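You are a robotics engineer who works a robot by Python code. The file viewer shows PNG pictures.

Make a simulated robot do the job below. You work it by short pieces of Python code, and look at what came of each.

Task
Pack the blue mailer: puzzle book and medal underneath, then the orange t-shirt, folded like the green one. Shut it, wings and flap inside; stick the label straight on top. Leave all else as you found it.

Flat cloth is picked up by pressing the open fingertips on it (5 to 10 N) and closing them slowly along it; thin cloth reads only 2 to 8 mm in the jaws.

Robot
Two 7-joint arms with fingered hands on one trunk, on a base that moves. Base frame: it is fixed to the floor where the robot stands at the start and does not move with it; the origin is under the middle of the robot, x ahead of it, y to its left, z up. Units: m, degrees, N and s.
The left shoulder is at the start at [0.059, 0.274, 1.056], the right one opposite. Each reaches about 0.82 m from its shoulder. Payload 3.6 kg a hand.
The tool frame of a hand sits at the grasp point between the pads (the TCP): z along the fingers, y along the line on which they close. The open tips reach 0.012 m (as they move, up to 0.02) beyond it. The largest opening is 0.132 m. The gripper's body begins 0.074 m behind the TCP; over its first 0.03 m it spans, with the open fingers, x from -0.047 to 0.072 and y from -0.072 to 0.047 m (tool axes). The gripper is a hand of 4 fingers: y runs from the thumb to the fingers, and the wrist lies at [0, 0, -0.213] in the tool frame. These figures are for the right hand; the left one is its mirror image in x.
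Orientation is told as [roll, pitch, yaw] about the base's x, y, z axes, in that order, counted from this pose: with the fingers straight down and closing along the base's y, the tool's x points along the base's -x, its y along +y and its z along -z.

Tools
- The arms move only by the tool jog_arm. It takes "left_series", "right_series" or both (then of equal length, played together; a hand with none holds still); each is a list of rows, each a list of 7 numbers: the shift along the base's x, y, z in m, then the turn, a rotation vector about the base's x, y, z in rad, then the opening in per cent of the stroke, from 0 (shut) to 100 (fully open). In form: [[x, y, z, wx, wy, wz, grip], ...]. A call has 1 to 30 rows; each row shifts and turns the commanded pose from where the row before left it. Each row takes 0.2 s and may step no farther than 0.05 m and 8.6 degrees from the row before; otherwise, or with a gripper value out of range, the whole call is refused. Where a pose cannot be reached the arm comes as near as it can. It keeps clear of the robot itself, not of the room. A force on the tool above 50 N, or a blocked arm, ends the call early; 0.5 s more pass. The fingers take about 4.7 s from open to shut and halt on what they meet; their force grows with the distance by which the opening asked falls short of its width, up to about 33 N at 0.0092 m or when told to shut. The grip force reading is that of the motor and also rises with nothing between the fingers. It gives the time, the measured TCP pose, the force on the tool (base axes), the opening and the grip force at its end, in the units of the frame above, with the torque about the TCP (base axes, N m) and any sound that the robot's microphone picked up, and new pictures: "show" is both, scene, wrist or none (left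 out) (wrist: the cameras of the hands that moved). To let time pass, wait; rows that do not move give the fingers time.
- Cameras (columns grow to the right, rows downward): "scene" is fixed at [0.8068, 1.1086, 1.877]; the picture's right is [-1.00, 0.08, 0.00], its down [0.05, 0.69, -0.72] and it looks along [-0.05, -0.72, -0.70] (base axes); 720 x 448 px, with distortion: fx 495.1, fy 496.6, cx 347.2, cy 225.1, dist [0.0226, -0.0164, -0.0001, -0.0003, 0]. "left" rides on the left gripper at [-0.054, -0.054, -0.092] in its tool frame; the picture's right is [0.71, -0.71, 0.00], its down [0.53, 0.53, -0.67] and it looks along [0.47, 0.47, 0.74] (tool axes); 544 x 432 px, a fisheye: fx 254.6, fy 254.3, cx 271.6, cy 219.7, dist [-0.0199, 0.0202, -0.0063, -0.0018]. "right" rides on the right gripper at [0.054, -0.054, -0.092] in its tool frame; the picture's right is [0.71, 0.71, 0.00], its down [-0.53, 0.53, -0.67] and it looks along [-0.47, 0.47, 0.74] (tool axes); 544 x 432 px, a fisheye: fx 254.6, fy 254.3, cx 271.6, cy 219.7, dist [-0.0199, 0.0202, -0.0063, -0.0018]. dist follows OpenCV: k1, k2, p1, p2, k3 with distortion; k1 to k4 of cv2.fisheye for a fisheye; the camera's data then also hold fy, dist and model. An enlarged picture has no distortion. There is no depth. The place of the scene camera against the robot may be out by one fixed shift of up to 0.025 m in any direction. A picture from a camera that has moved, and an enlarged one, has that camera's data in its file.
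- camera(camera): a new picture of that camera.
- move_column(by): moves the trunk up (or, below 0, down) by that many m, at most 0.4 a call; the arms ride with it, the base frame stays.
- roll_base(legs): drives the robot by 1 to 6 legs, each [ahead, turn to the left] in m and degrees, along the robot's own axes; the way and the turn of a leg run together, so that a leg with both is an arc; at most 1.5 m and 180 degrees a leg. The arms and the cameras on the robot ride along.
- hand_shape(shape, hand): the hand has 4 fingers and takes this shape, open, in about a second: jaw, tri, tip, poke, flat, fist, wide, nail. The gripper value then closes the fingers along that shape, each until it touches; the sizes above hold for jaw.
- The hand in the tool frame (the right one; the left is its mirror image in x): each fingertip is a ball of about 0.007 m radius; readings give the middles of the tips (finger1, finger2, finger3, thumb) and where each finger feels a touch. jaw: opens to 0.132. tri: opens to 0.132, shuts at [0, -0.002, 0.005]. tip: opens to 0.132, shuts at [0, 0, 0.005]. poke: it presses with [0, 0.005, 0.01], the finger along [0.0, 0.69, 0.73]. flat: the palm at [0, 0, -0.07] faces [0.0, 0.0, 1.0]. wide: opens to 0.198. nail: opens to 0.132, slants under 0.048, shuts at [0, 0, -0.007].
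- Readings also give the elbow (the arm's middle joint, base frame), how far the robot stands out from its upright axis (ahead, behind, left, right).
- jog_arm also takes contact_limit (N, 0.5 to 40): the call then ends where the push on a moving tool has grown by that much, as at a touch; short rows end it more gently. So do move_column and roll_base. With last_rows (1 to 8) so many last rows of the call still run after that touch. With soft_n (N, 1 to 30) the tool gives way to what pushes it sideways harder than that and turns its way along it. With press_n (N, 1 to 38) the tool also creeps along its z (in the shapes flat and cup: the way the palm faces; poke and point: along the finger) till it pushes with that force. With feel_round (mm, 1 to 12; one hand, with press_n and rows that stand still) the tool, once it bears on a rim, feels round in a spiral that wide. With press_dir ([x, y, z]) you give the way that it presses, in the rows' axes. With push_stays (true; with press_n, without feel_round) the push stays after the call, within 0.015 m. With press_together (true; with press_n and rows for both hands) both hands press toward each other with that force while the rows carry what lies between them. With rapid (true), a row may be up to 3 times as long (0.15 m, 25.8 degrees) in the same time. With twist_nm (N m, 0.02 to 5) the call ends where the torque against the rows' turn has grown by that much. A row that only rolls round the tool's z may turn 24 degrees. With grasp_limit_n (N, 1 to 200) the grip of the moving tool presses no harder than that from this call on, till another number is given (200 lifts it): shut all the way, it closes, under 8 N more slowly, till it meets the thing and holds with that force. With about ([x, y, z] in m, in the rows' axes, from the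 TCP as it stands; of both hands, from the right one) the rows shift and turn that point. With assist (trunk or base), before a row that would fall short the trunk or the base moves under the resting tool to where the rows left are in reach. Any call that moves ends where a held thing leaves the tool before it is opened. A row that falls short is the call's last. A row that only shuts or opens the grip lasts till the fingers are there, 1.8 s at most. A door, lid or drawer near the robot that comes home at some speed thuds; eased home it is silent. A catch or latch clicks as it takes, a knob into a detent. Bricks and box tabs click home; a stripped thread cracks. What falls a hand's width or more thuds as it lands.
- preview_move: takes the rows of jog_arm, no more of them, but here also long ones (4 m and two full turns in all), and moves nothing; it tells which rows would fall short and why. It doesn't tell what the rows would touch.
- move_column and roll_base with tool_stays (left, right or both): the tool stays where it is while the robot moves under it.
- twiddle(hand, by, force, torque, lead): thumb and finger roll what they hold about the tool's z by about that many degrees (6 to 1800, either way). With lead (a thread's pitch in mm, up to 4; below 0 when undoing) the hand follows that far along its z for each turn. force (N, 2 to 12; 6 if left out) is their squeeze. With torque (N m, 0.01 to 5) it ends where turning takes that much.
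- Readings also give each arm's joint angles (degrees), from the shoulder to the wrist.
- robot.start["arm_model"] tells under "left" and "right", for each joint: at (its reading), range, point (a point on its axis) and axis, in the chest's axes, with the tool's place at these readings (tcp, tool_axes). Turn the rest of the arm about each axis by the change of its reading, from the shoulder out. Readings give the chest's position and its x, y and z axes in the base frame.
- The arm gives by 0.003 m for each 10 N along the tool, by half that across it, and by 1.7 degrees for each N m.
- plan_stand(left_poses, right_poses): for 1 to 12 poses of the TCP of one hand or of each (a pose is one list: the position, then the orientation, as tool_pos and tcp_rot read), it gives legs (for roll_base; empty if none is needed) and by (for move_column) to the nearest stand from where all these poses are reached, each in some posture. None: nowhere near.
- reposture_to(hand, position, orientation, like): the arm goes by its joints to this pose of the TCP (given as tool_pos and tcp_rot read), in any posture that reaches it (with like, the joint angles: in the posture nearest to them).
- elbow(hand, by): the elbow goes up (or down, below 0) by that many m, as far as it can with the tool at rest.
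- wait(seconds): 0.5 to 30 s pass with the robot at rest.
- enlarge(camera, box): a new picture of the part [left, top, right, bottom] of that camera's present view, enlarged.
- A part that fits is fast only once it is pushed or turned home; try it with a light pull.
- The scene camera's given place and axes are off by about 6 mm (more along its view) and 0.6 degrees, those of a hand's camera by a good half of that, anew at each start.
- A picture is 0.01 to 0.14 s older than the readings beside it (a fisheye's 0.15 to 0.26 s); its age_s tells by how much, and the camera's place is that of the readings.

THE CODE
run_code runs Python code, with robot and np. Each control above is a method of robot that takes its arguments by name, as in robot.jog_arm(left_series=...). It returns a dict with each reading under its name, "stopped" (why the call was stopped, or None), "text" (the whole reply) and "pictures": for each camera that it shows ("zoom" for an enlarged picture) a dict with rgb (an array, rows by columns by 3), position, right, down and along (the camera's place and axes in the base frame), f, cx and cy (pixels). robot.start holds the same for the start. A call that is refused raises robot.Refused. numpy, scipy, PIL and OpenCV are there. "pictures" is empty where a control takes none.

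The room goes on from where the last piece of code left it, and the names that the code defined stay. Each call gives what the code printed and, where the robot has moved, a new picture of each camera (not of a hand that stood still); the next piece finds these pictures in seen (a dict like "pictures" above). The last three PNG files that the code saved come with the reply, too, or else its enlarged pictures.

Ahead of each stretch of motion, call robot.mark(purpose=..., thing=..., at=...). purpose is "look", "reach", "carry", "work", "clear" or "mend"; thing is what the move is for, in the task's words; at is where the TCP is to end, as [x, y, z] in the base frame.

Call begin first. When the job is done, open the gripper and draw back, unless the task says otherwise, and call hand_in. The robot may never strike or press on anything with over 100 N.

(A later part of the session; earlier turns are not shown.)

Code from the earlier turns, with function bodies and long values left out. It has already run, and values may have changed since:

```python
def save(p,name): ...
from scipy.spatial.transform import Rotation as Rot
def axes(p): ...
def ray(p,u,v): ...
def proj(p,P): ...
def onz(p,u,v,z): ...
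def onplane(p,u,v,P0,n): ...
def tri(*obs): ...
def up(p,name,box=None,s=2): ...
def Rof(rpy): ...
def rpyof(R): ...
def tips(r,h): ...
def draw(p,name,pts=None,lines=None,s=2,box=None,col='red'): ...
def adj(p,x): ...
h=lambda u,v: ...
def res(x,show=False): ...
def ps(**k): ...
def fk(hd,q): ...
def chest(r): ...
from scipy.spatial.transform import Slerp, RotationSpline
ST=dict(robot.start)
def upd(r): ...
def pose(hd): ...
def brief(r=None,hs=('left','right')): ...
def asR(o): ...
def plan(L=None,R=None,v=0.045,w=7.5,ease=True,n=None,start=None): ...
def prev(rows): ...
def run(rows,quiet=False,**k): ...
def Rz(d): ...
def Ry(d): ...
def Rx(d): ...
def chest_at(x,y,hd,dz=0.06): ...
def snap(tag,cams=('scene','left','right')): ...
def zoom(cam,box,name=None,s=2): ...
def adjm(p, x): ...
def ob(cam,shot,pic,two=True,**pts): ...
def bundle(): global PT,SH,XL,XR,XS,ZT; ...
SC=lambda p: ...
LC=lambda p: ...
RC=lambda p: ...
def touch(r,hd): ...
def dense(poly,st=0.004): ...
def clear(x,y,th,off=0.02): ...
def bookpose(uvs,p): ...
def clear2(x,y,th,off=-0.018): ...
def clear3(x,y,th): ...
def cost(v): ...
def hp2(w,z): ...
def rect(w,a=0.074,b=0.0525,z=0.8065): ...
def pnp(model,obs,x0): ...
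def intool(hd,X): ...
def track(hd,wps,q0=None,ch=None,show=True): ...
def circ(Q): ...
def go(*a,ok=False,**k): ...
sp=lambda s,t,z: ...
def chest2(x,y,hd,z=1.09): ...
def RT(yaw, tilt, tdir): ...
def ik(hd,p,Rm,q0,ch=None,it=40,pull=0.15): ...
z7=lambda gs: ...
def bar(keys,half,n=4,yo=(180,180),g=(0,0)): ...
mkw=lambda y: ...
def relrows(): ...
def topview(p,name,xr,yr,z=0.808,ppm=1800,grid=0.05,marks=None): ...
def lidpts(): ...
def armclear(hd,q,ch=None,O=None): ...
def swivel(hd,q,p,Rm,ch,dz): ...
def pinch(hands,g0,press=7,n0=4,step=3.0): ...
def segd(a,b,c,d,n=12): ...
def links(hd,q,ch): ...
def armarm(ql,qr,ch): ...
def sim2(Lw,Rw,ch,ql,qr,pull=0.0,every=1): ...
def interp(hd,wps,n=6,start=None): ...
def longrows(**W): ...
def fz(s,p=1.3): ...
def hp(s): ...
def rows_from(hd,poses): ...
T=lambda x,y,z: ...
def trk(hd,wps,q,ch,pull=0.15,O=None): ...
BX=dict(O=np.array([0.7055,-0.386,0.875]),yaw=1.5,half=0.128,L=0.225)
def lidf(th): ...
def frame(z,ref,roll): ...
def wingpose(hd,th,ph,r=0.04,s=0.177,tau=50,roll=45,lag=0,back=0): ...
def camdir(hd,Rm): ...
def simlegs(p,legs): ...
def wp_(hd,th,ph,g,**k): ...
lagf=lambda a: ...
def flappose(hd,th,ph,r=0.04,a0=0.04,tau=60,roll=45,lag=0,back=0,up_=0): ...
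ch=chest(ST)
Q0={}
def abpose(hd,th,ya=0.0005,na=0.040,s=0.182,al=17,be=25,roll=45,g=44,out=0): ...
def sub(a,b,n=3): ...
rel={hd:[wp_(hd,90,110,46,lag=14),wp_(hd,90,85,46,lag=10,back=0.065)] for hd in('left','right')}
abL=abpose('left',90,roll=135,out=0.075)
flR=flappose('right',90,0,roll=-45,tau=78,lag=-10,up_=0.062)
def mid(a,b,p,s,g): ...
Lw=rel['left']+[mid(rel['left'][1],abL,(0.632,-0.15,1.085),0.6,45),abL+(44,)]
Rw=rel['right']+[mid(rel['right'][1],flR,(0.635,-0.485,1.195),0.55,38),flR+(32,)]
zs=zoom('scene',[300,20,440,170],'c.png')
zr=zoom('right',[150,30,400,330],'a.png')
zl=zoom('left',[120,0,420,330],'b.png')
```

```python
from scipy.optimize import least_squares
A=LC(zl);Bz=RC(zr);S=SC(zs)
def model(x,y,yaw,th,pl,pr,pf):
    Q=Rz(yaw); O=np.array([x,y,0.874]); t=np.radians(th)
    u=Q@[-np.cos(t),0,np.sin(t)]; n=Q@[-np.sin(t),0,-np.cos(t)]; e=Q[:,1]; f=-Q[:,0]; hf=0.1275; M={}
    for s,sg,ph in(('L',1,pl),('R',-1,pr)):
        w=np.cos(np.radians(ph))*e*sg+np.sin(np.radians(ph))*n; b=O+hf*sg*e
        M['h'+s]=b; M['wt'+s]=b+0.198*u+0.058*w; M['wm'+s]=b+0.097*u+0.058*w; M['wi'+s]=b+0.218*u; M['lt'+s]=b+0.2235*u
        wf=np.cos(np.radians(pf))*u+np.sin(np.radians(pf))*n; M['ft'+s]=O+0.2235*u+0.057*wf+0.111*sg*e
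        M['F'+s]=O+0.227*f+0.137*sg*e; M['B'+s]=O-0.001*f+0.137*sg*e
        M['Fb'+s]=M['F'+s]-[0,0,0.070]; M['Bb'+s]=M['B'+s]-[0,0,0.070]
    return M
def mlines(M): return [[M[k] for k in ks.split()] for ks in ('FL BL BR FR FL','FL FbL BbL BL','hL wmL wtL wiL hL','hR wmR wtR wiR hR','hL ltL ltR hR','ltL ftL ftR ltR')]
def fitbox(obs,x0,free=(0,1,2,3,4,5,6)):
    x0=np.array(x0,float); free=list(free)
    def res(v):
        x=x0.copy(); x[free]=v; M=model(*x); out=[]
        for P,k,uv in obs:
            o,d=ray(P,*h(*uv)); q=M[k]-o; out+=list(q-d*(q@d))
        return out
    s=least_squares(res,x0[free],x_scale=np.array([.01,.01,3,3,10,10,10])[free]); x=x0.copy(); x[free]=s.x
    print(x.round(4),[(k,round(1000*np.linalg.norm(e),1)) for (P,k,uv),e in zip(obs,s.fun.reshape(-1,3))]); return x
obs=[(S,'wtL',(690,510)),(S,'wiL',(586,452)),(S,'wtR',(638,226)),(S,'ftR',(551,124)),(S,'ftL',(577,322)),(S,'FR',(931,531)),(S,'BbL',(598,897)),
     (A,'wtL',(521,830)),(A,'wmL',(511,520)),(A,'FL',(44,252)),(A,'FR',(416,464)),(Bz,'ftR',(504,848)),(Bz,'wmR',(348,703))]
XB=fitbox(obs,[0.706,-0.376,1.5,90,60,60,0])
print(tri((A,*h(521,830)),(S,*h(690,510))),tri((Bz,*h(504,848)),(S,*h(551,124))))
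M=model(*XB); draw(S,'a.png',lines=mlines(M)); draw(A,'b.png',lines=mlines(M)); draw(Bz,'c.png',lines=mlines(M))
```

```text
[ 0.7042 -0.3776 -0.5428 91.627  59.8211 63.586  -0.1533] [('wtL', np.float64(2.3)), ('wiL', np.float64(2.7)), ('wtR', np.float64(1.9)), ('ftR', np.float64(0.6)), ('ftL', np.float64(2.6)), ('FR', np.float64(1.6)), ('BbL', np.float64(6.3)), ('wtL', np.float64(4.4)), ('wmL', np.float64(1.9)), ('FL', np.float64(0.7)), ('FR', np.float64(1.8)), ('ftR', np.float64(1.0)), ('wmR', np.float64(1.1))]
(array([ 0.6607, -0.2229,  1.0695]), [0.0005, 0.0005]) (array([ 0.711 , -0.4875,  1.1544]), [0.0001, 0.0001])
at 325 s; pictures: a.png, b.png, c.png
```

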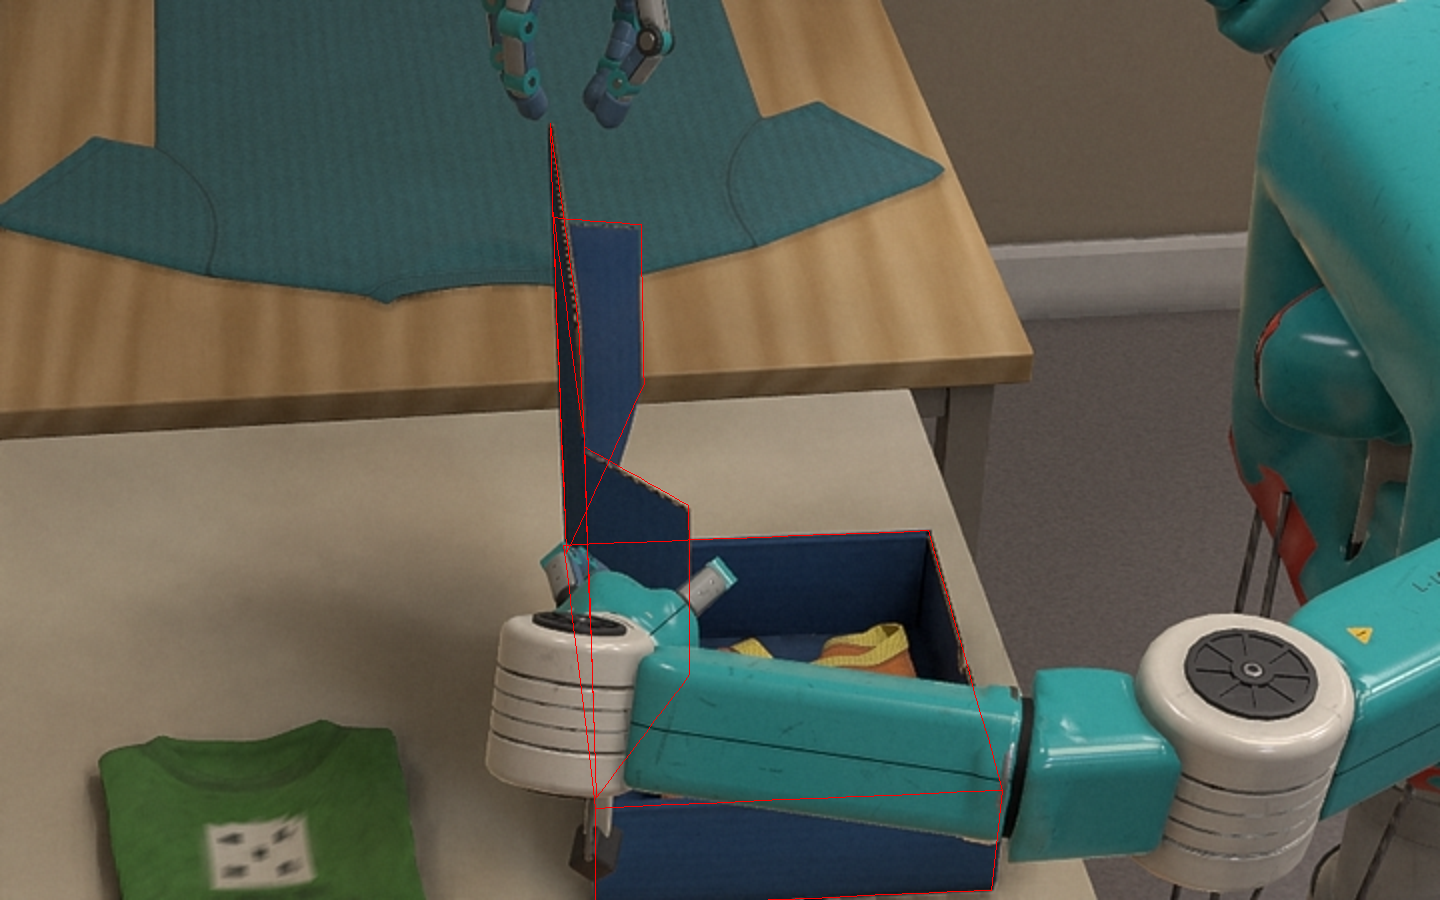

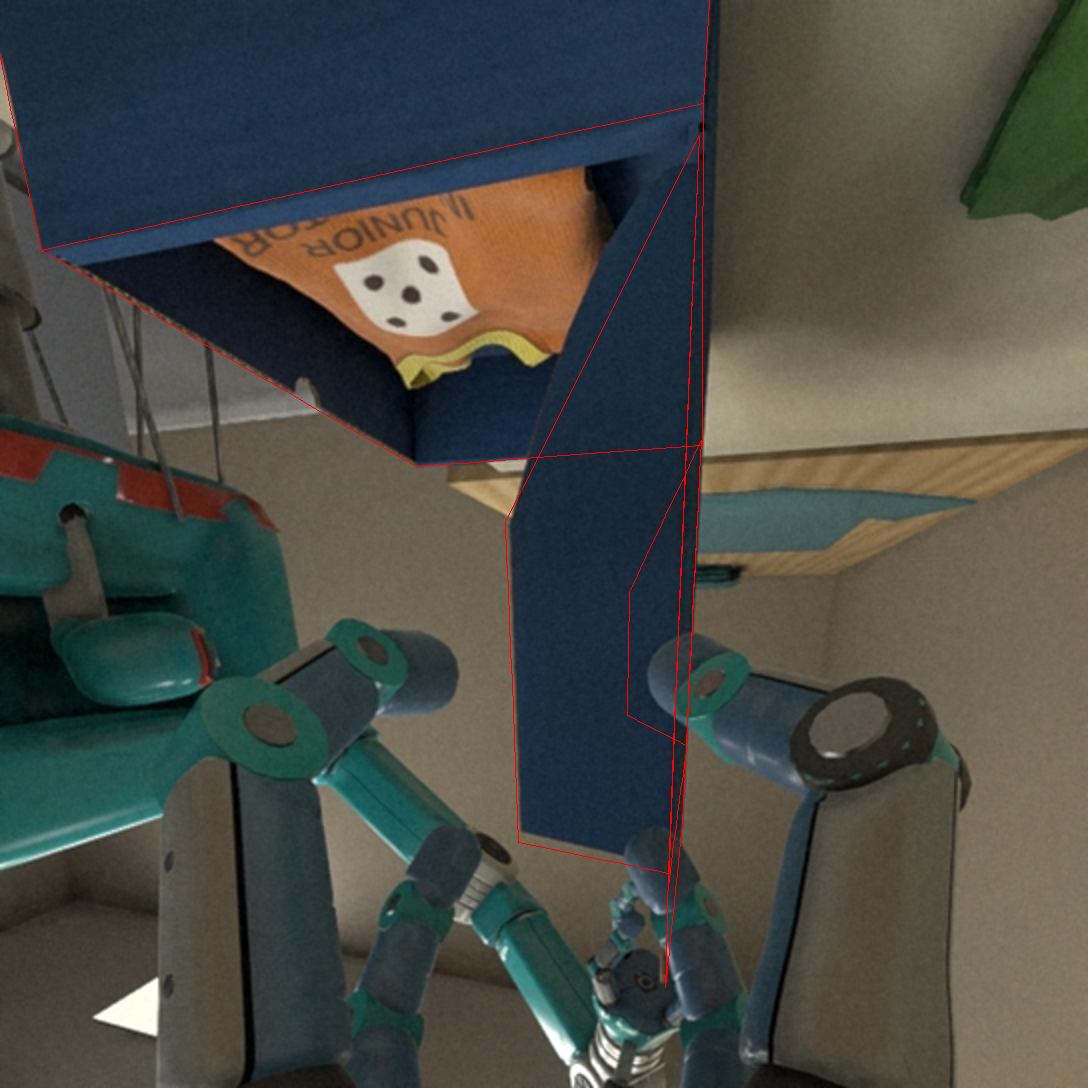

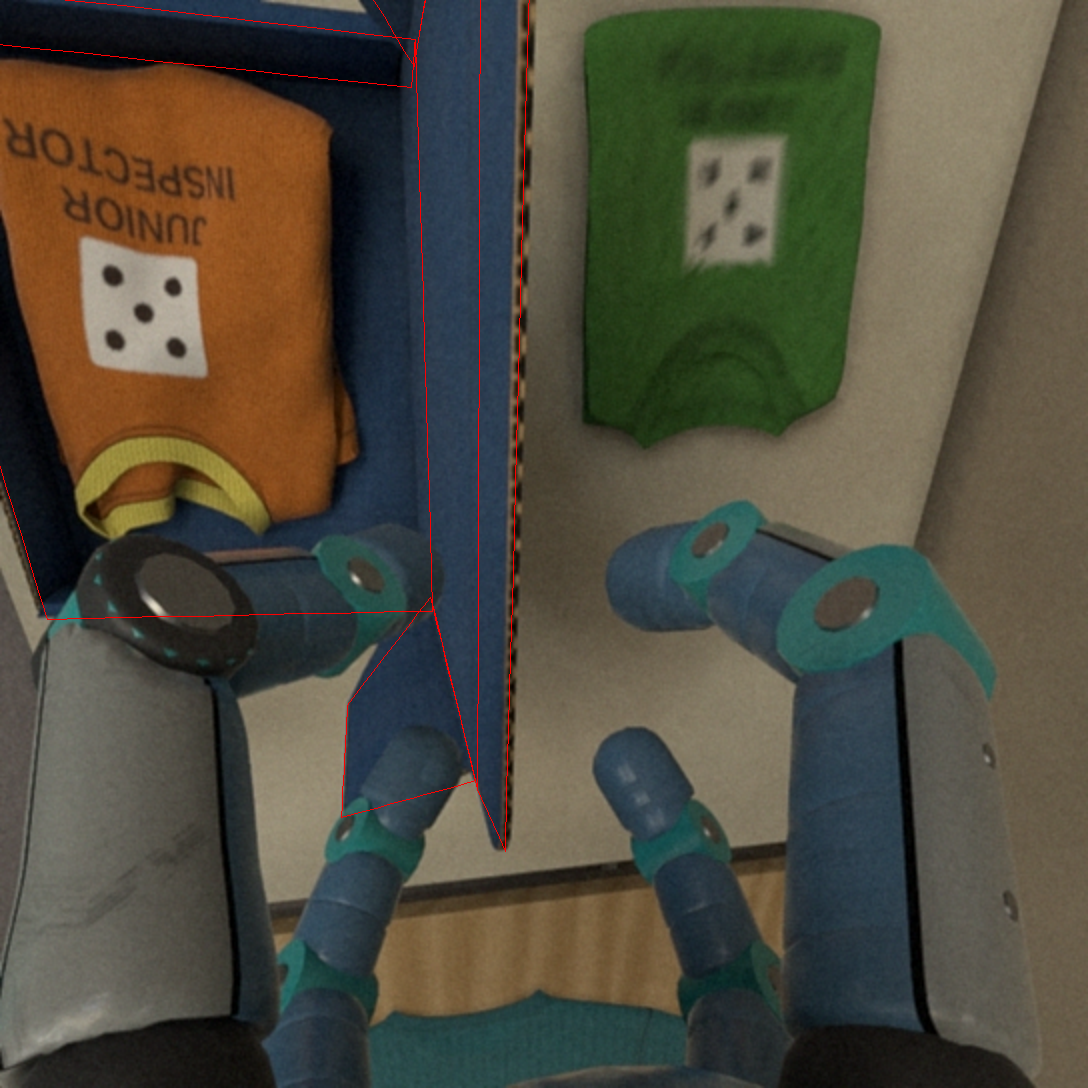

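```python
BX['O']=np.array([XB[0],XB[1],0.874]); BX['yaw']=XB[2]; TH=XB[3]
fp=lambda ph,g,**k:flappose('right',TH,ph,roll=-45,tau=82,**k)+(g,)
phs=[3,8]+list(np.arange(15,106,7.5))
lg=lambda a:-8+13*a/105
t=robot.preview_move(**longrows(right=[fp(0,22,lag=-8)]+[fp(a,0,lag=lg(a)) for a in phs]))['text']; print(t)
if t.startswith('every'):
    r=go(R=[fp(0,22,lag=-8)],v=0.016)
    robot.mark(purpose='work',thing='flap',at=fp(105,0)[0].round(3).tolist())
    r=run({'right_series':z7([0])},grasp_limit_n=14); print(r['right_fingertips'])
    r=run({'right_series':rows_from('right',[fp(a,0,lag=lg(a)) for a in phs])},contact_limit=8); print(r['right_moment'])
    zs=zoom('scene',[300,20,440,170],'c.png')
```

```text
every row is in reach
right fingertips at the last pose, as now bent (base frame): [[0.666, -0.398, 1.106], [0.671, -0.436, 1.108], [0.677, -0.436, 1.068], [0.672, -0.397, 1.068]]
rows 6 every row is in reach
right fingertips at the last pose, as now bent (base frame): [[0.73, -0.398, 1.142], [0.731, -0.437, 1.136], [0.692, -0.436, 1.132], [0.692, -0.397, 1.137]]
t 326.3 stopped: None base [0.151, -0.4007, 1.5]
  right [0.7108, -0.4176, 1.1419] [-1.0, 10.2, -135.0] F [0.1, -0.4, -0.8] gap 0.0301 gf 0.1 q [124.1, 25.2, -92.5, 43.3, -54.9, 91.6, -89.4]
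  * right joints allow a turn about the tool's z of [280.0, -80.0]
t 327.9 stopped: None base [0.151, -0.4007, 1.5]
  right [0.7105, -0.4175, 1.142] [-1.1, 10.2, -135.0] F [-0.1, -0.1, -0.5] gap 0.0003 gf 13.7 q [124.1, 25.2, -92.4, 43.3, -54.9, 91.7, -89.5]
  * left_mean force [-0.1, 0.28, 0.84]
  * right_mean force [-0.05, -0.36, -0.43]
  * right_touch [[0.0057, -0.0019, 0.0043], [-0.0023, 0.0048, 0.0048], [-0.0051, 0.002, 0.0087], [0.0017, -0.0045, 0.0061]]
  * right joints allow a turn about the tool's z of [280.0, -80.0]
[[0.0087, -0.0004, 0.0048], [-0.0009, 0.0083, 0.005], [-0.0089, 0.0, 0.0045], [0.0001, -0.0059, 0.0057]]
t 330.1 stopped: stopped in row 8 (right hand): the force on the tool changed by as much as was asked; the commanded pose now lies on the row's line, as far along as the tool got base [0.151, -0.4007, 1.5]
  right [0.6818, -0.4182, 1.1376] [25.5, 31.6, -126.0] F [-0.5, -0.3, -0.3] gap 0.0007 gf 13.8 q [136.7, 41.7, -103.6, 94.6, -82.0, 59.3, -53.6]
  * right_touch [[0.0073, -0.0025, 0.0051], [-0.002, 0.0064, 0.0044], [-0.007, 0.0032, 0.0113], [0.0027, -0.0037, 0.0075]]
  * right joints allow a turn about the tool's z of [230.0, -120.0]
  * stopped in row 8 (right hand) the force on the tool changed by as much as was asked; the commanded pose now lies on the row's line, as far along as the tool got
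[0.07, 0.13, -0.06]
at 330 s; pictures: scene, right, c.png
```

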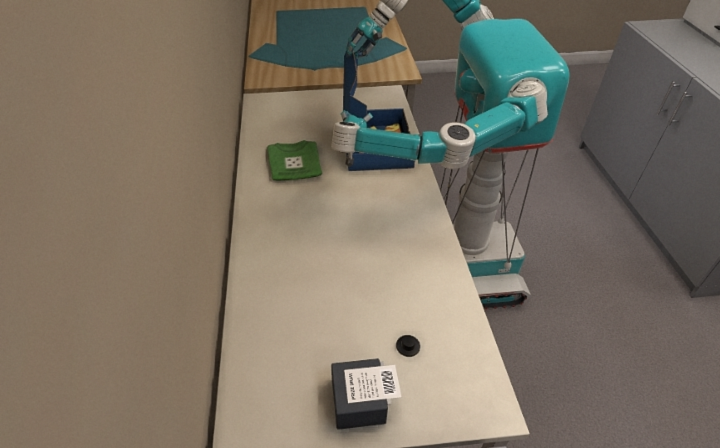

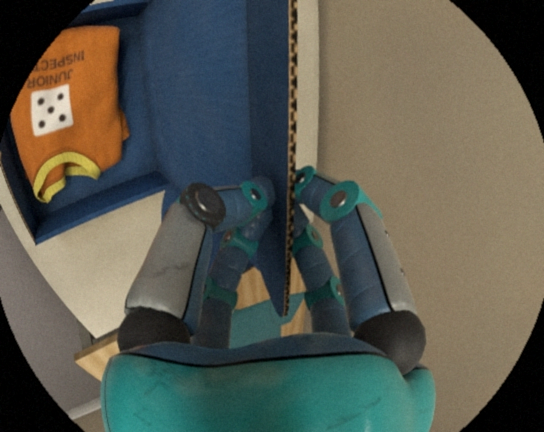

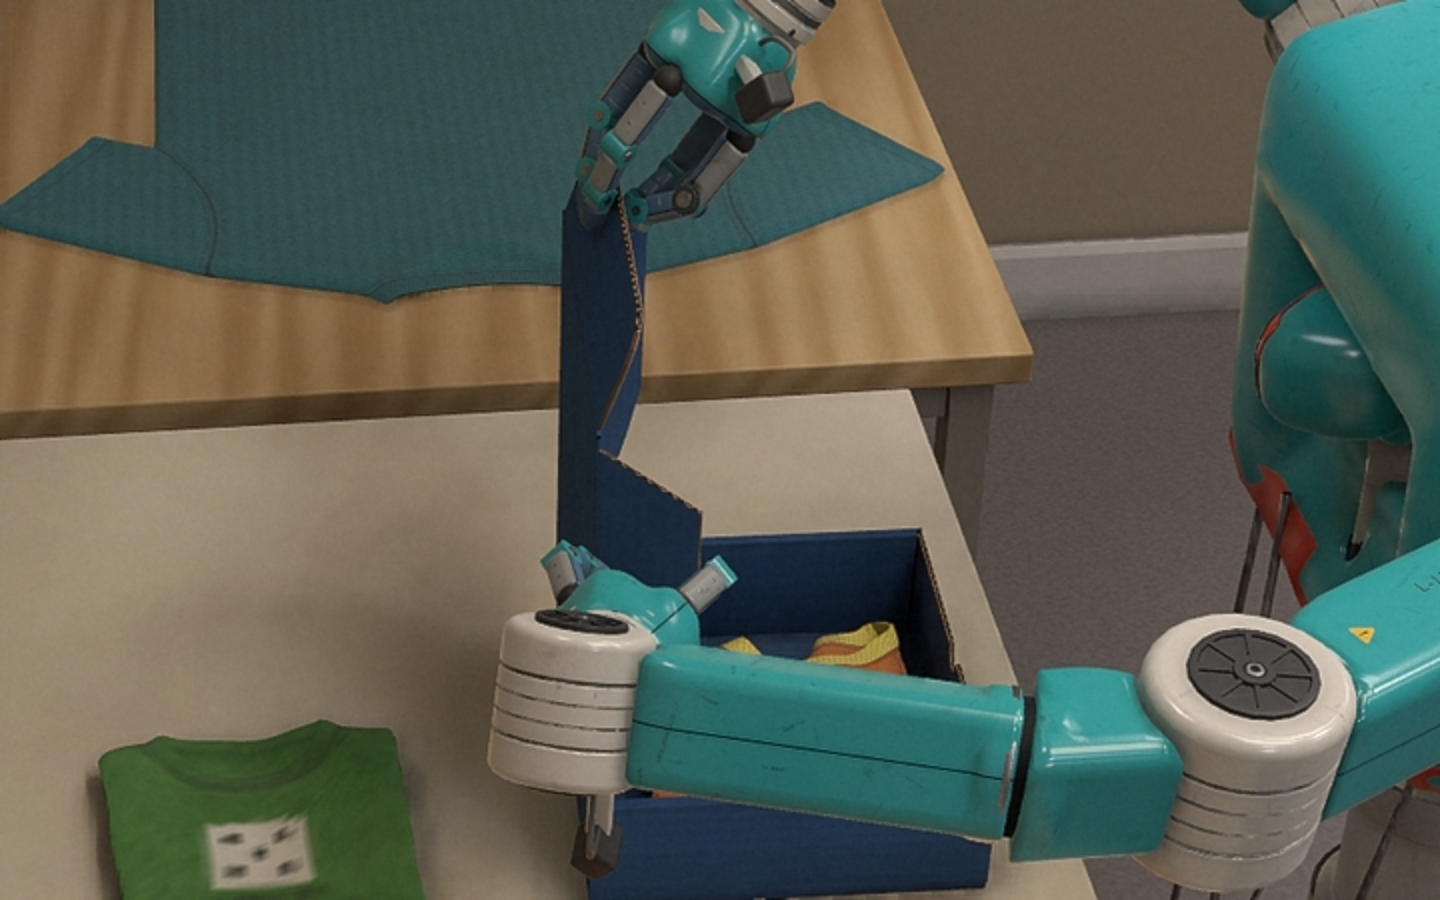

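```python
zr=zoom('right',[150,30,400,330],'a.png'); zl=zoom('left',[120,0,420,360],'b.png'); zs2=zoom('scene',[325,25,385,105],'c.png')
print(ST['right_fingertips'],tips(ST,'right').round(4))
```

```text
[[0.0092, -0.0005, 0.0058], [-0.0002, 0.0092, 0.006], [-0.0089, 0.0, 0.0045], [-0.0001, -0.0066, 0.0053]] [[ 0.6897 -0.4108  1.1378]
 [ 0.691  -0.4241  1.1363]
 [ 0.6802 -0.4237  1.1295]
 [ 0.6811 -0.4129  1.1311]]
at 330 s; pictures: a.png, b.png, c.png
```

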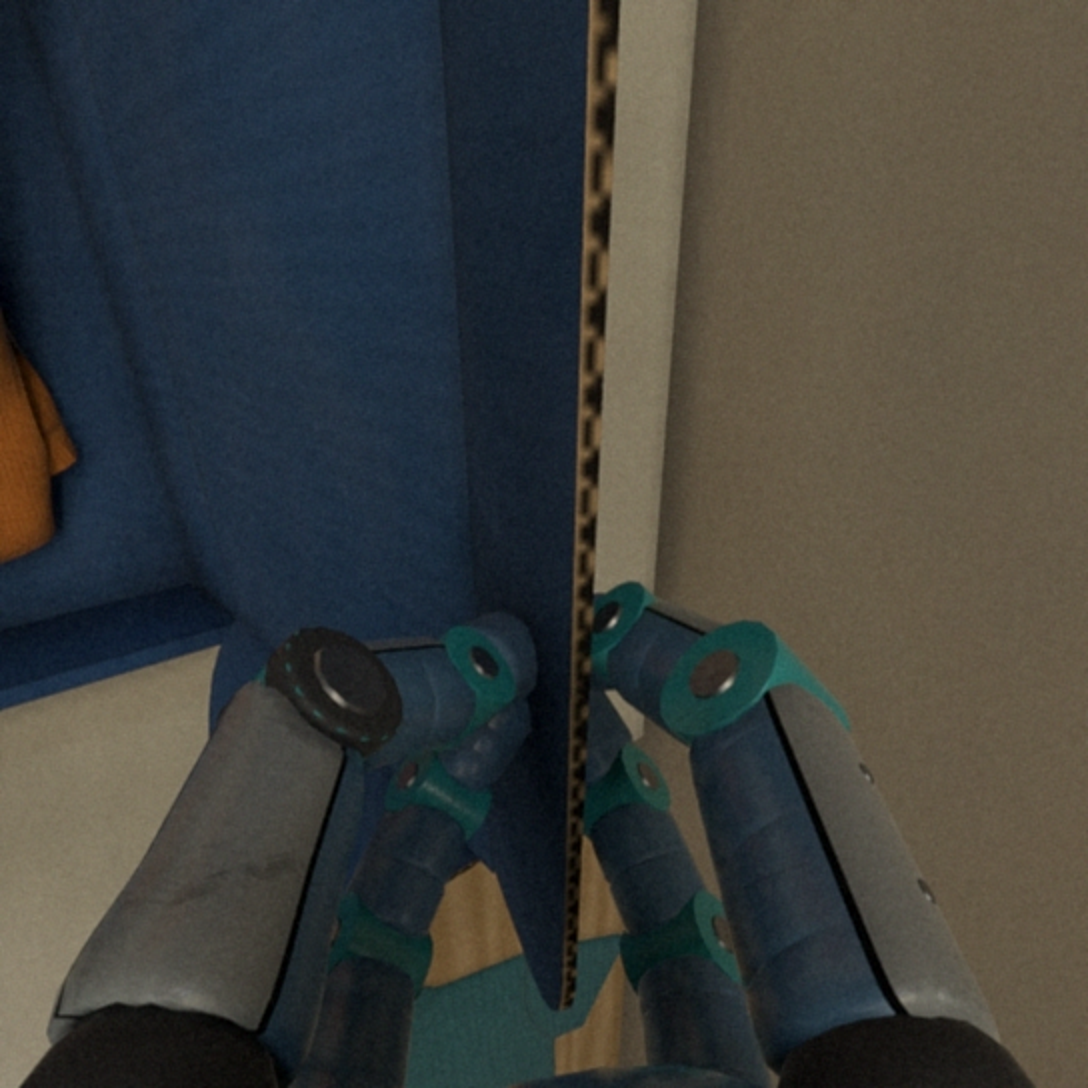

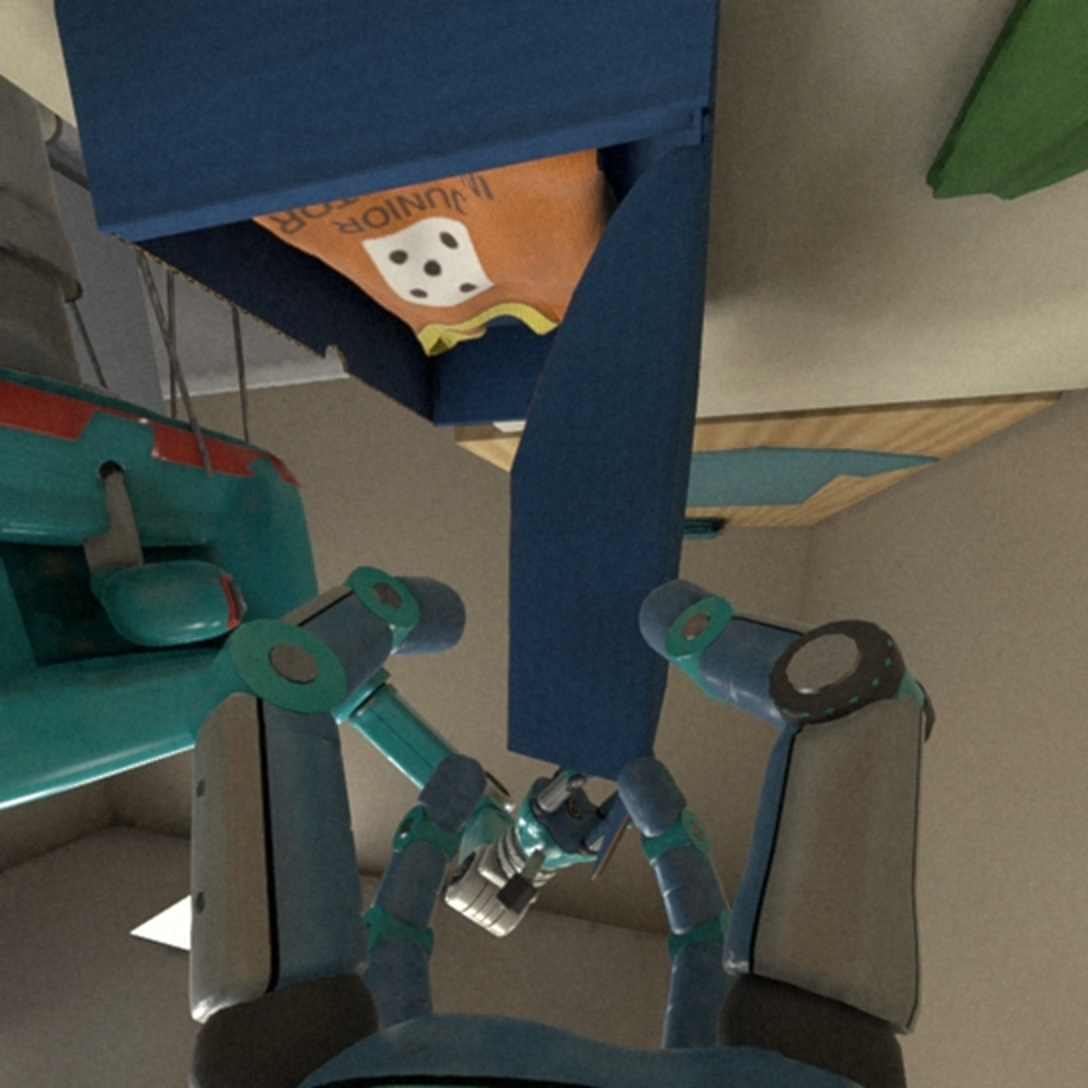

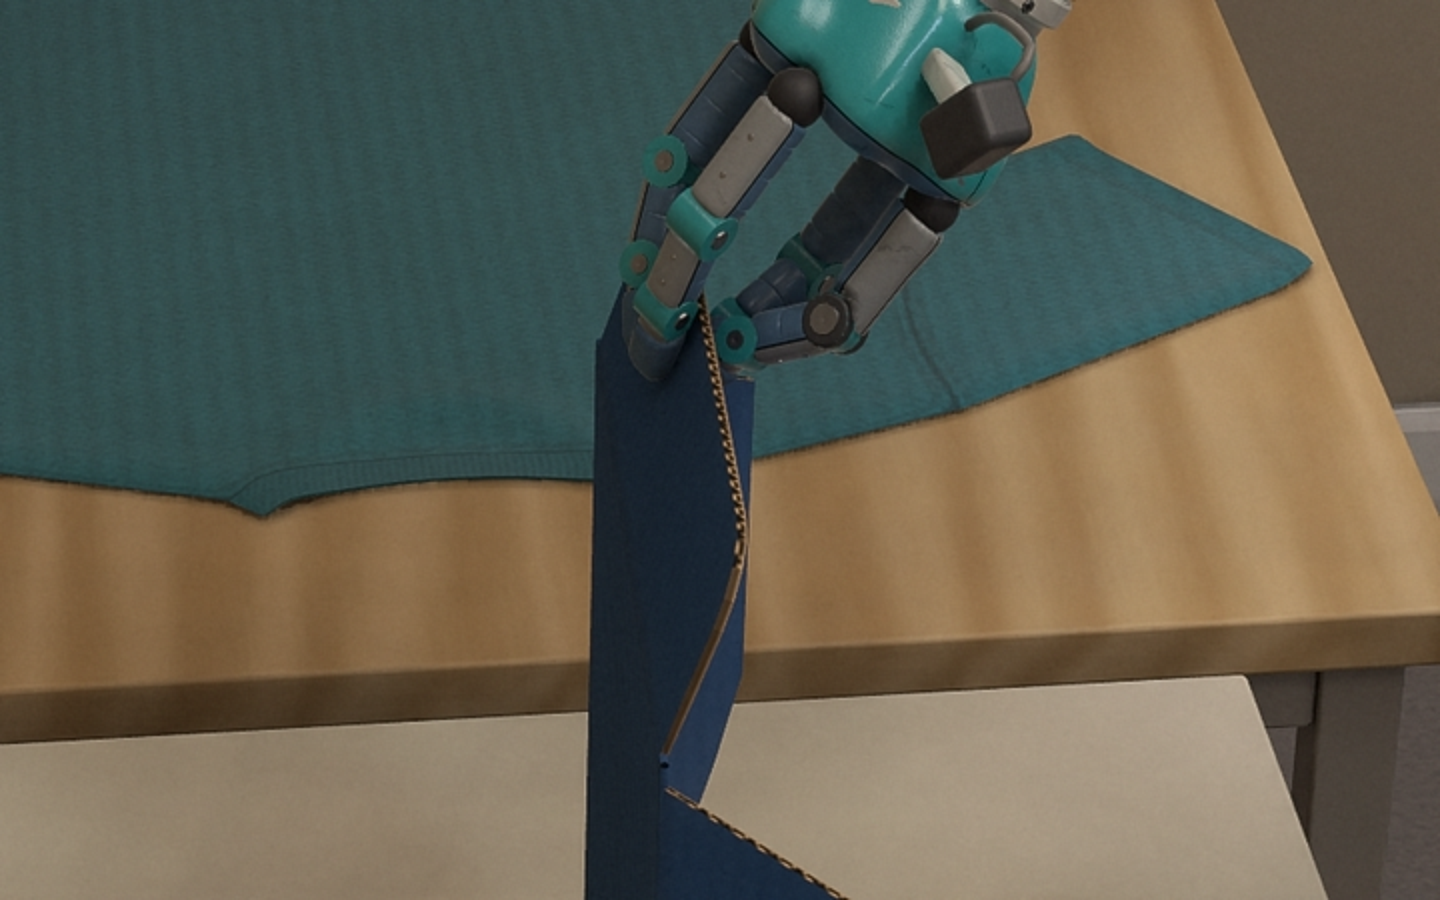

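```python
A=LC(zl);Bz=RC(zr);S=SC(zs);S2=SC(zs2)
obs=[(S,'wtL',(701,511)),(S2,'wiL',(668,790)),(S2,'ltL',(664,762)),(S2,'wtR',(753,378)),(S2,'ltR',(598,340)),(S,'FR',(920,529)),(S,'FbL',(987,887)),
     (A,'wtL',(509,749)),(A,'wmL',(511,470)),(A,'FL',(98,230)),(A,'FR',(434,425)),(Bz,'ftR',(568,1008)),(S2,'ftL',(741,545))]
XB=fitbox(obs,[0.71,-0.376,0,88,60,60,25])
BX['O']=np.array([XB[0],XB[1],0.874]); BX['yaw']=XB[2]
u,n,e=lidf(XB[3]); c=tips(ST,'right').mean(0)-BX['O']-BX['L']*u; print('pinch r,phi',np.hypot(c@u,c@n),np.degrees(np.arctan2(c@n,c@u)),c@e)
zt=-pose('right')[1][:,2]; print('hand',np.degrees(np.arctan2(zt@n,zt@u)))
```

```text
[ 0.7096 -0.3781 -0.1163 88.4055 60.2977 63.4566 19.4907] [('wtL', np.float64(1.5)), ('wiL', np.float64(2.6)), ('ltL', np.float64(0.2)), ('wtR', np.float64(1.5)), ('ltR', np.float64(1.7)), ('FR', np.float64(1.3)), ('FbL', np.float64(2.2)), ('wtL', np.float64(4.8)), ('wmL', np.float64(1.8)), ('FL', np.float64(0.3)), ('FR', np.float64(1.5)), ('ftR', np.float64(1.0)), ('ftL', np.float64(1.2))]
pinch r,phi 0.04035369676959168 24.540928729121607 -0.03979943933570125
hand 37.56220720447954
at 330 s; pictures: none, as the robot has not moved
```

```python
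def fq(ph):
    s=(ph-24.5)/(107-24.5); return flappose('right',88.4+0.6*s,ph,roll=-45,tau=82,lag=-13+15*s,r=0.0403)+(0,)
print(fq(24.5)[0].round(4),pose('right')[0])
phs=[27,31]+list(np.arange(37,104,7))+[105,107]
rows={'right_series':rows_from('right',[fq(a) for a in phs])}
t=robot.preview_move(**rows)['text']; print(t)
if t.startswith('every'):
    r=run(rows,contact_limit=13); print(r['right_moment'])
    zs=zoom('scene',[300,20,440,170],'c.png')
```

```text
[ 0.6824 -0.4188  1.1374] [ 0.6818 -0.4182  1.1376]
every row is in reach
right fingertips at the last pose, as now bent (base frame): [[0.667, -0.411, 1.091], [0.669, -0.424, 1.091], [0.671, -0.423, 1.079], [0.67, -0.414, 1.08]]
t 333.7 stopped: None base [0.151, -0.4007, 1.5]
  right [0.6638, -0.4189, 1.0857] [111.9, 40.4, -66.9] F [-0.4, -1.5, 3.4] gap 0.001 gf 13.4 q [134.0, 13.5, -131.9, 119.1, -160.4, 104.3, 20.9]
  * right_touch [[0.0059, -0.0022, 0.0055], [-0.002, 0.005, 0.0051], [-0.0054, 0.0014, 0.0082], [0.001, -0.0038, 0.0063]]
  * right joints allow a turn about the tool's z of [150.0, 0.0]
[0.07, -0.13, 0.15]
at 334 s; pictures: scene, right, c.png
```

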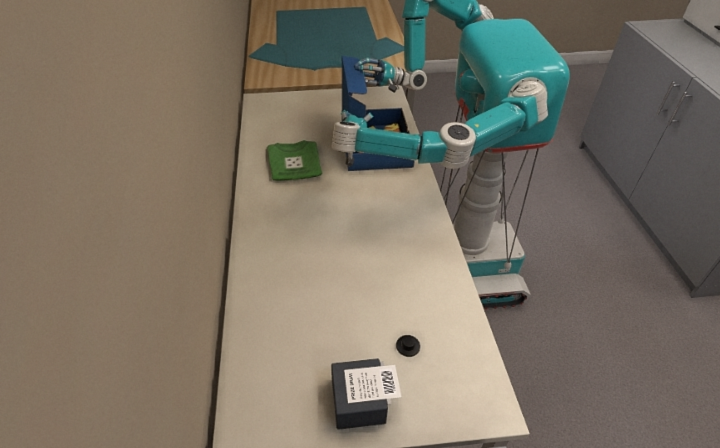

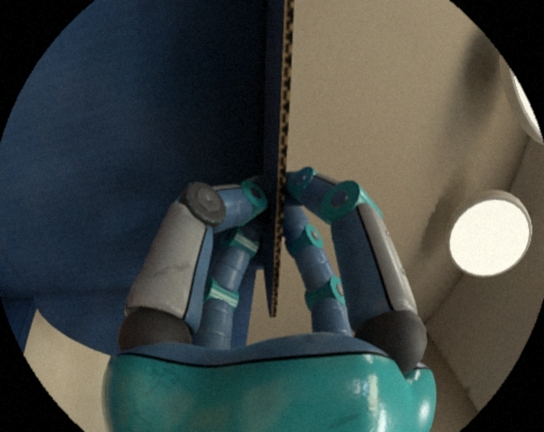

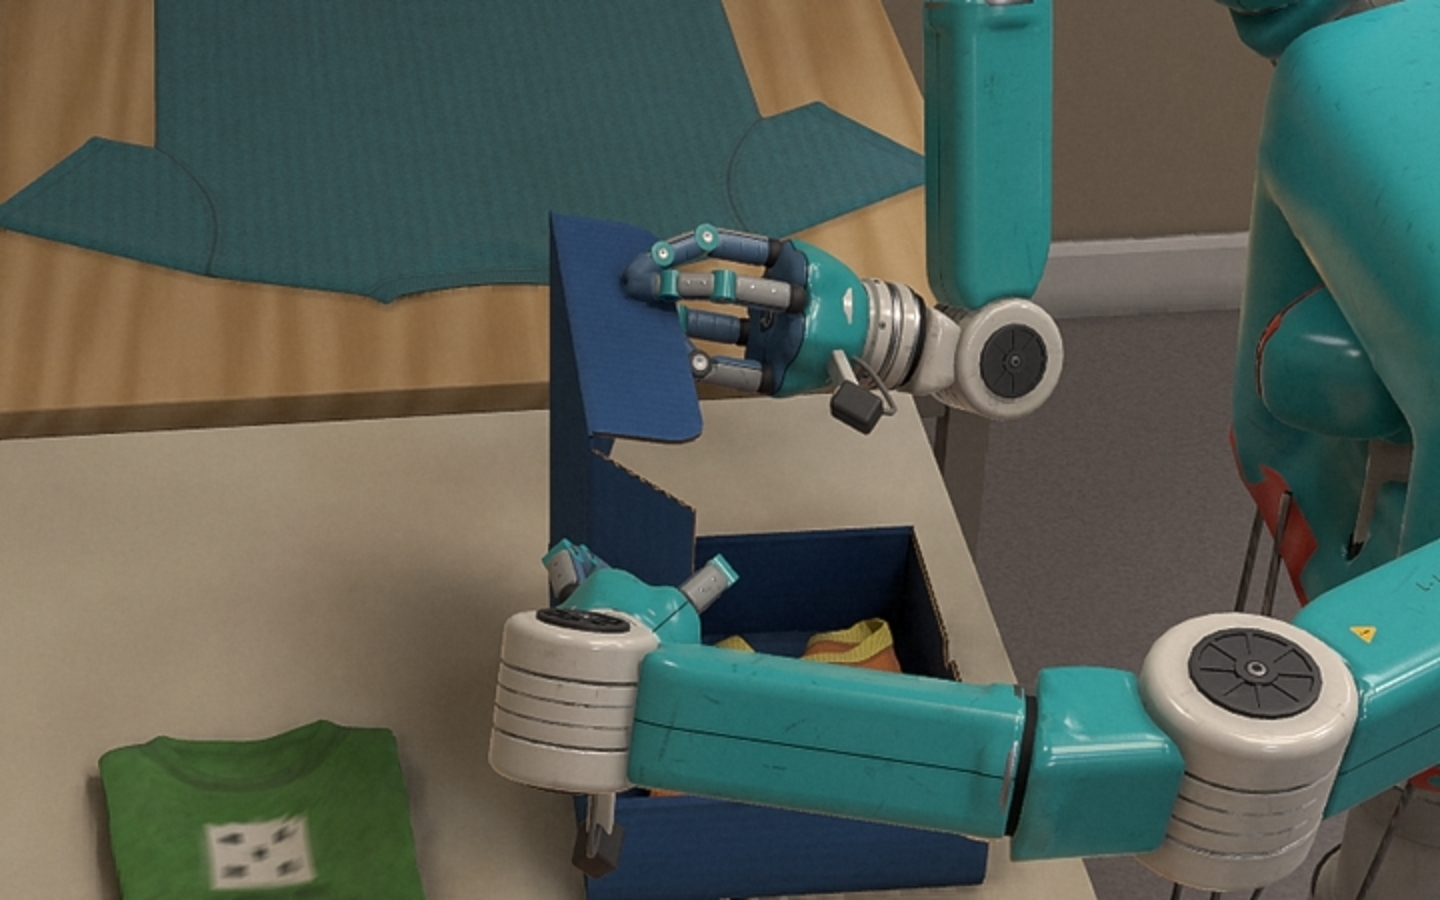

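```python
BX['O']=np.array([0.7125,-0.378,0.874]); BX['yaw']=0.0
f1=flappose('right',89,100,roll=-45,tau=82,lag=4)+(18,); f2=flappose('right',89,84,roll=-45,tau=78,lag=6,back=0.008)+(36,); f3=flappose('right',89,70,roll=-45,tau=62,lag=0,back=0.055)+(44,)
for roll in (-45,135):
    abR=abpose('right',89,roll=roll,out=0.075,g=54)
    Rw=[f1,f2,f3,mid(f3,abR,(0.61,-0.575,1.10),0.5,50),abR+(54,)]
    print(roll,np.degrees(Rot.from_matrix(abR[1]@f3[1].T).magnitude()))
    trk('right',Rw+[abpose('right',t,roll=roll) for t in (89,55,24)],ST['right_joint angles'],chest(ST),pull=0)
    print(robot.preview_move(**longrows(right=Rw+[abpose('right',t,roll=roll)+(44,) for t in (89,70,55,40,24)]))['text'][:200])
```

```text
-45 84.30051880929507
r [ 0.664 -0.419  1.089] [100.  44. -75.] q [ 134.   21. -126.  122. -158.   95.   15.] err 0.0 elb [ 0.45 -0.6   1.31] lid 0.064
r [ 0.656 -0.421  1.103] [ 74.  46. -89.] q [ 139.   35. -118.  126. -148.   73.    4.] err 0.0 elb [ 0.43 -0.67  1.34] lid 0.068
r [ 0.621 -0.446  1.128] [ 63.  51. -82.] q [ 141.   56. -119.  136. -156.   51.   -0.] err 0.0 elb [ 0.39 -0.78  1.35] lid 0.081
r [ 0.61  -0.575  1.1  ] [  -2.   56. -117.] q [ 154.   77. -146.  119. -163.  -25.    9.] err 0.0561 elb [ 0.31 -0.88  1.34] lid 0.096
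r [ 0.704 -0.589  1.031] [ -56.   41. -140.] q [ 109.   49. -136.   55. -154.  -89.   19.] err 0.0201 elb [ 0.48 -0.79  1.21] lid 0.028
r [ 0.699 -0.513  1.035] [ -56.   41. -140.] q [ 112.   44. -134.   61. -152.  -79.   21.] err 0.0 elb [ 0.49 -0.76  1.23] lid -0.042
r [ 0.611 -0.513  0.999] [ -10.   60. -103.] q [ 121.   65. -133.  108. -155.  -36.  -18.] err 0.0 elb [ 0.42 -0.85  1.27] lid -0.031
r [ 0.561 -0.513  0.929] [ 47.  53. -55.] q [  81.   79.  -97.  130. -155.   -2.  -64.] err 0.0 elb [ 0.39 -0.93  1.15] lid 0.069
every row is in reach
right fingertips at the last pose, as now bent (base frame): [[0.56, -0.504, 0.931], [0.57, -0.509, 0.928], [0.566, -0.512, 0.918], [0.557, -0.508, 0.922]]
135 141.68782603409286
r [ 0.664 -0.419  1.089] [100.  44. -75.] q [ 134.   21. -126.  122. -158.   95.   15.] err 0.0 elb [ 0.45 -0.6   1.31] lid 0.064
r [ 0.656 -0.421  1.103] [ 74.  46. -89.] q [ 139.   35. -118.  126. -148.   73.    4.] err 0.0 elb [ 0.43 -0.67  1.34] lid 0.068
r [ 0.621 -0.446  1.128] [ 63.  51. -82.] q [ 141.   56. -119.  136. -156.   51.   -0.] err 0.0 elb [ 0.39 -0.78  1.35] lid 0.081
r [ 0.61  -0.575  1.1  ] [ 87.   3. -20.] q [  63.   91.  -60.  122. -163.  -22. -101.] err 0.0002 elb [ 0.32 -0.97  1.14] lid 0.097
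r [ 0.704 -0.589  1.031] [ 56. -41.  40.] q [ 105.   52. -125.   55. -163.  -87. -156.] err 0.0001 elb [ 0.48 -0.8   1.2 ] lid 0.03
r [ 0.699 -0.513  1.035] [ 56. -41.  40.] q [ 108.   48. -122.   61. -163.  -77. -153.] err 0.0 elb [ 0.49 -0.78  1.21] lid -0.042
r [ 0.611 -0.513  0.999] [ 10. -60.  77.] q [ 112.   70. -119.  107. -163.  -35. -171.] err 0.0731 elb [ 0.42 -0.87  1.24] lid -0.031
r [ 0.561 -0.513  0.929] [-47. -53. 125.] q [  84.   79.  -98.  130. -163.   -1. -171.] err 0.2211 elb [ 0.39 -0.93  1.15] lid 0.062
right hand would fall short: row 8, 9, 10 (row 8: joint 5, 7 at its end (1 is at the shoulder); short by 0.043 m and 16.0 degrees; another posture of the arm reaches the last pose; with assist the rob
at 334 s; pictures: scene
```

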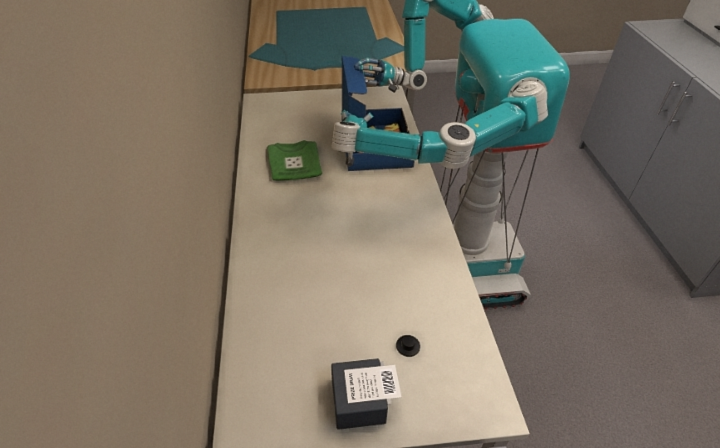

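```python
f3=flappose('right',89,62,roll=-45,tau=72,lag=8,back=0.05)+(44,)
abR=abpose('right',89,roll=-45,out=0.075,g=54)
m1=(np.array([0.615,-0.565,1.125]),wingpose('right',90,52,roll=-45,tau=40)[1],50)
m2=(np.array([0.655,-0.60,1.065]),wingpose('right',90,12,roll=-45,tau=52)[1],54)
Rw=[f1,f2,f3,m1,m2,abR+(54,)]
trk('right',Rw+[abpose('right',t,roll=-45) for t in (89,55,24)],ST['right_joint angles'],chest(ST),pull=0)
t=robot.preview_move(**longrows(right=Rw+[abpose('right',t,roll=-45)+(44,) for t in (89,70,55,40,24)]))['text']; print(t[:200])
if t.startswith('every'):
    robot.mark(purpose='clear',thing='flap',at=f3[0].round(3).tolist())
    abL=abpose('left',89,roll=135,out=0.075,g=54)
    r=go(R=Rw[:3],L=[abL+(54,)],n=12)
    robot.mark(purpose='reach',thing='wings',at=abpose('right',89,roll=-45)[0].round(3).tolist())
    r=go(R=Rw[3:])
    zs=zoom('scene',[300,20,440,170],'c.png'); zr=zoom('right',[120,0,420,330],'a.png'); zl=zoom('left',[120,0,420,360],'b.png')
```

```text
r [ 0.664 -0.419  1.089] [100.  44. -75.] q [ 134.   21. -126.  122. -158.   95.   15.] err 0.0 elb [ 0.45 -0.6   1.31] lid 0.064
r [ 0.656 -0.421  1.103] [ 74.  46. -89.] q [ 139.   35. -118.  126. -148.   73.    4.] err 0.0 elb [ 0.43 -0.67  1.34] lid 0.068
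r [ 0.63  -0.435  1.146] [  40.   45. -109.] q [ 150.   51. -117.  122. -112.   43.  -24.] err 0.0 elb [ 0.37 -0.74  1.38] lid 0.076
r [ 0.615 -0.565  1.125] [-31.  27. 165.] q [ 144.   78. -118.  121.  -70.   42.  -17.] err 0.0 elb [ 0.33 -0.88  1.32] lid 0.088
r [ 0.655 -0.6    1.065] [ -42.   34. -160.] q [ 104.   82.  -95.  100.  -28.   48. -105.] err 0.0 elb [ 0.38 -0.92  1.22] lid 0.066
r [ 0.704 -0.589  1.031] [ -56.   41. -140.] q [  88.   56.  -85.   55.  -13.   86. -140.] err 0.0 elb [ 0.48 -0.84  1.14] lid 0.03
r [ 0.699 -0.513  1.035] [ -56.   41. -140.] q [  91.   51.  -85.   62.  -13.   76. -136.] err 0.0 elb [ 0.49 -0.81  1.15] lid -0.042
r [ 0.611 -0.513  0.999] [ -10.   60. -103.] q [  86.   74.  -84.  109.  -28.   37. -152.] err 0.0 elb [ 0.41 -0.91  1.16] lid -0.031
r [ 0.561 -0.513  0.929] [ 47.  53. -55.] q [  76.   79.  -90.  130.  -54.    3. -166.] err 0.0 elb [ 0.38 -0.94  1.13] lid 0.069
every row is in reach
right fingertips at the last pose, as now bent (base frame): [[0.56, -0.504, 0.931], [0.57, -0.509, 0.928], [0.566, -0.512, 0.918], [0.557, -0.508, 0.922]]
rows 12 every row is in reach
left fingertips at the last pose, as now bent (base frame): [[0.682, -0.154, 1.004], [0.674, -0.175, 1.05], [0.723, -0.189, 1.051], [0.73, -0.169, 1.005]]
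right fingertips at the last pose, as now bent (base frame): [[0.636, -0.428, 1.146], [0.639, -0.438, 1.144], [0.633, -0.438, 1.135], [0.631, -0.429, 1.138]]
t 337.5 stopped: None base [0.151, -0.4007, 1.5]
  left [0.7038, -0.1673, 1.0303] [55.6, 40.5, 139.7] F [0.0, 0.1, 1.1] gap 0.0711 gf 0.0 q [80.6, 48.5, -60.3, 42.4, 147.6, -99.6, -135.4]
  right [0.6308, -0.4352, 1.1435] [39.6, 44.4, -109.1] F [0.1, -0.4, -1.2] gap 0.057 gf 0.0 q [150.9, 50.1, -117.9, 121.7, -110.7, 42.1, -23.6]
  * left joints allow a turn about the tool's z of [40.0, -310.0]
  * right joints allow a turn about the tool's z of [210.0, -170.0]
rows 21 every row is in reach
right fingertips at the last pose, as now bent (base frame): [[0.723, -0.566, 1.052], [0.729, -0.586, 1.006], [0.682, -0.6, 1.005], [0.674, -0.581, 1.051]]
t 342.1 stopped: None base [0.1509, -0.4007, 1.5]
  right [0.7034, -0.5879, 1.0311] [-55.9, 40.6, -139.7] F [-1.4, -0.4, -1.6] gap 0.0707 gf 0.1 q [88.5, 56.5, -84.6, 56.5, -12.8, 85.7, -139.6]
  * right joints allow a turn about the tool's z of [330.0, -40.0]
at 342 s; pictures: scene, right, left, c.png, a.png, b.png
```

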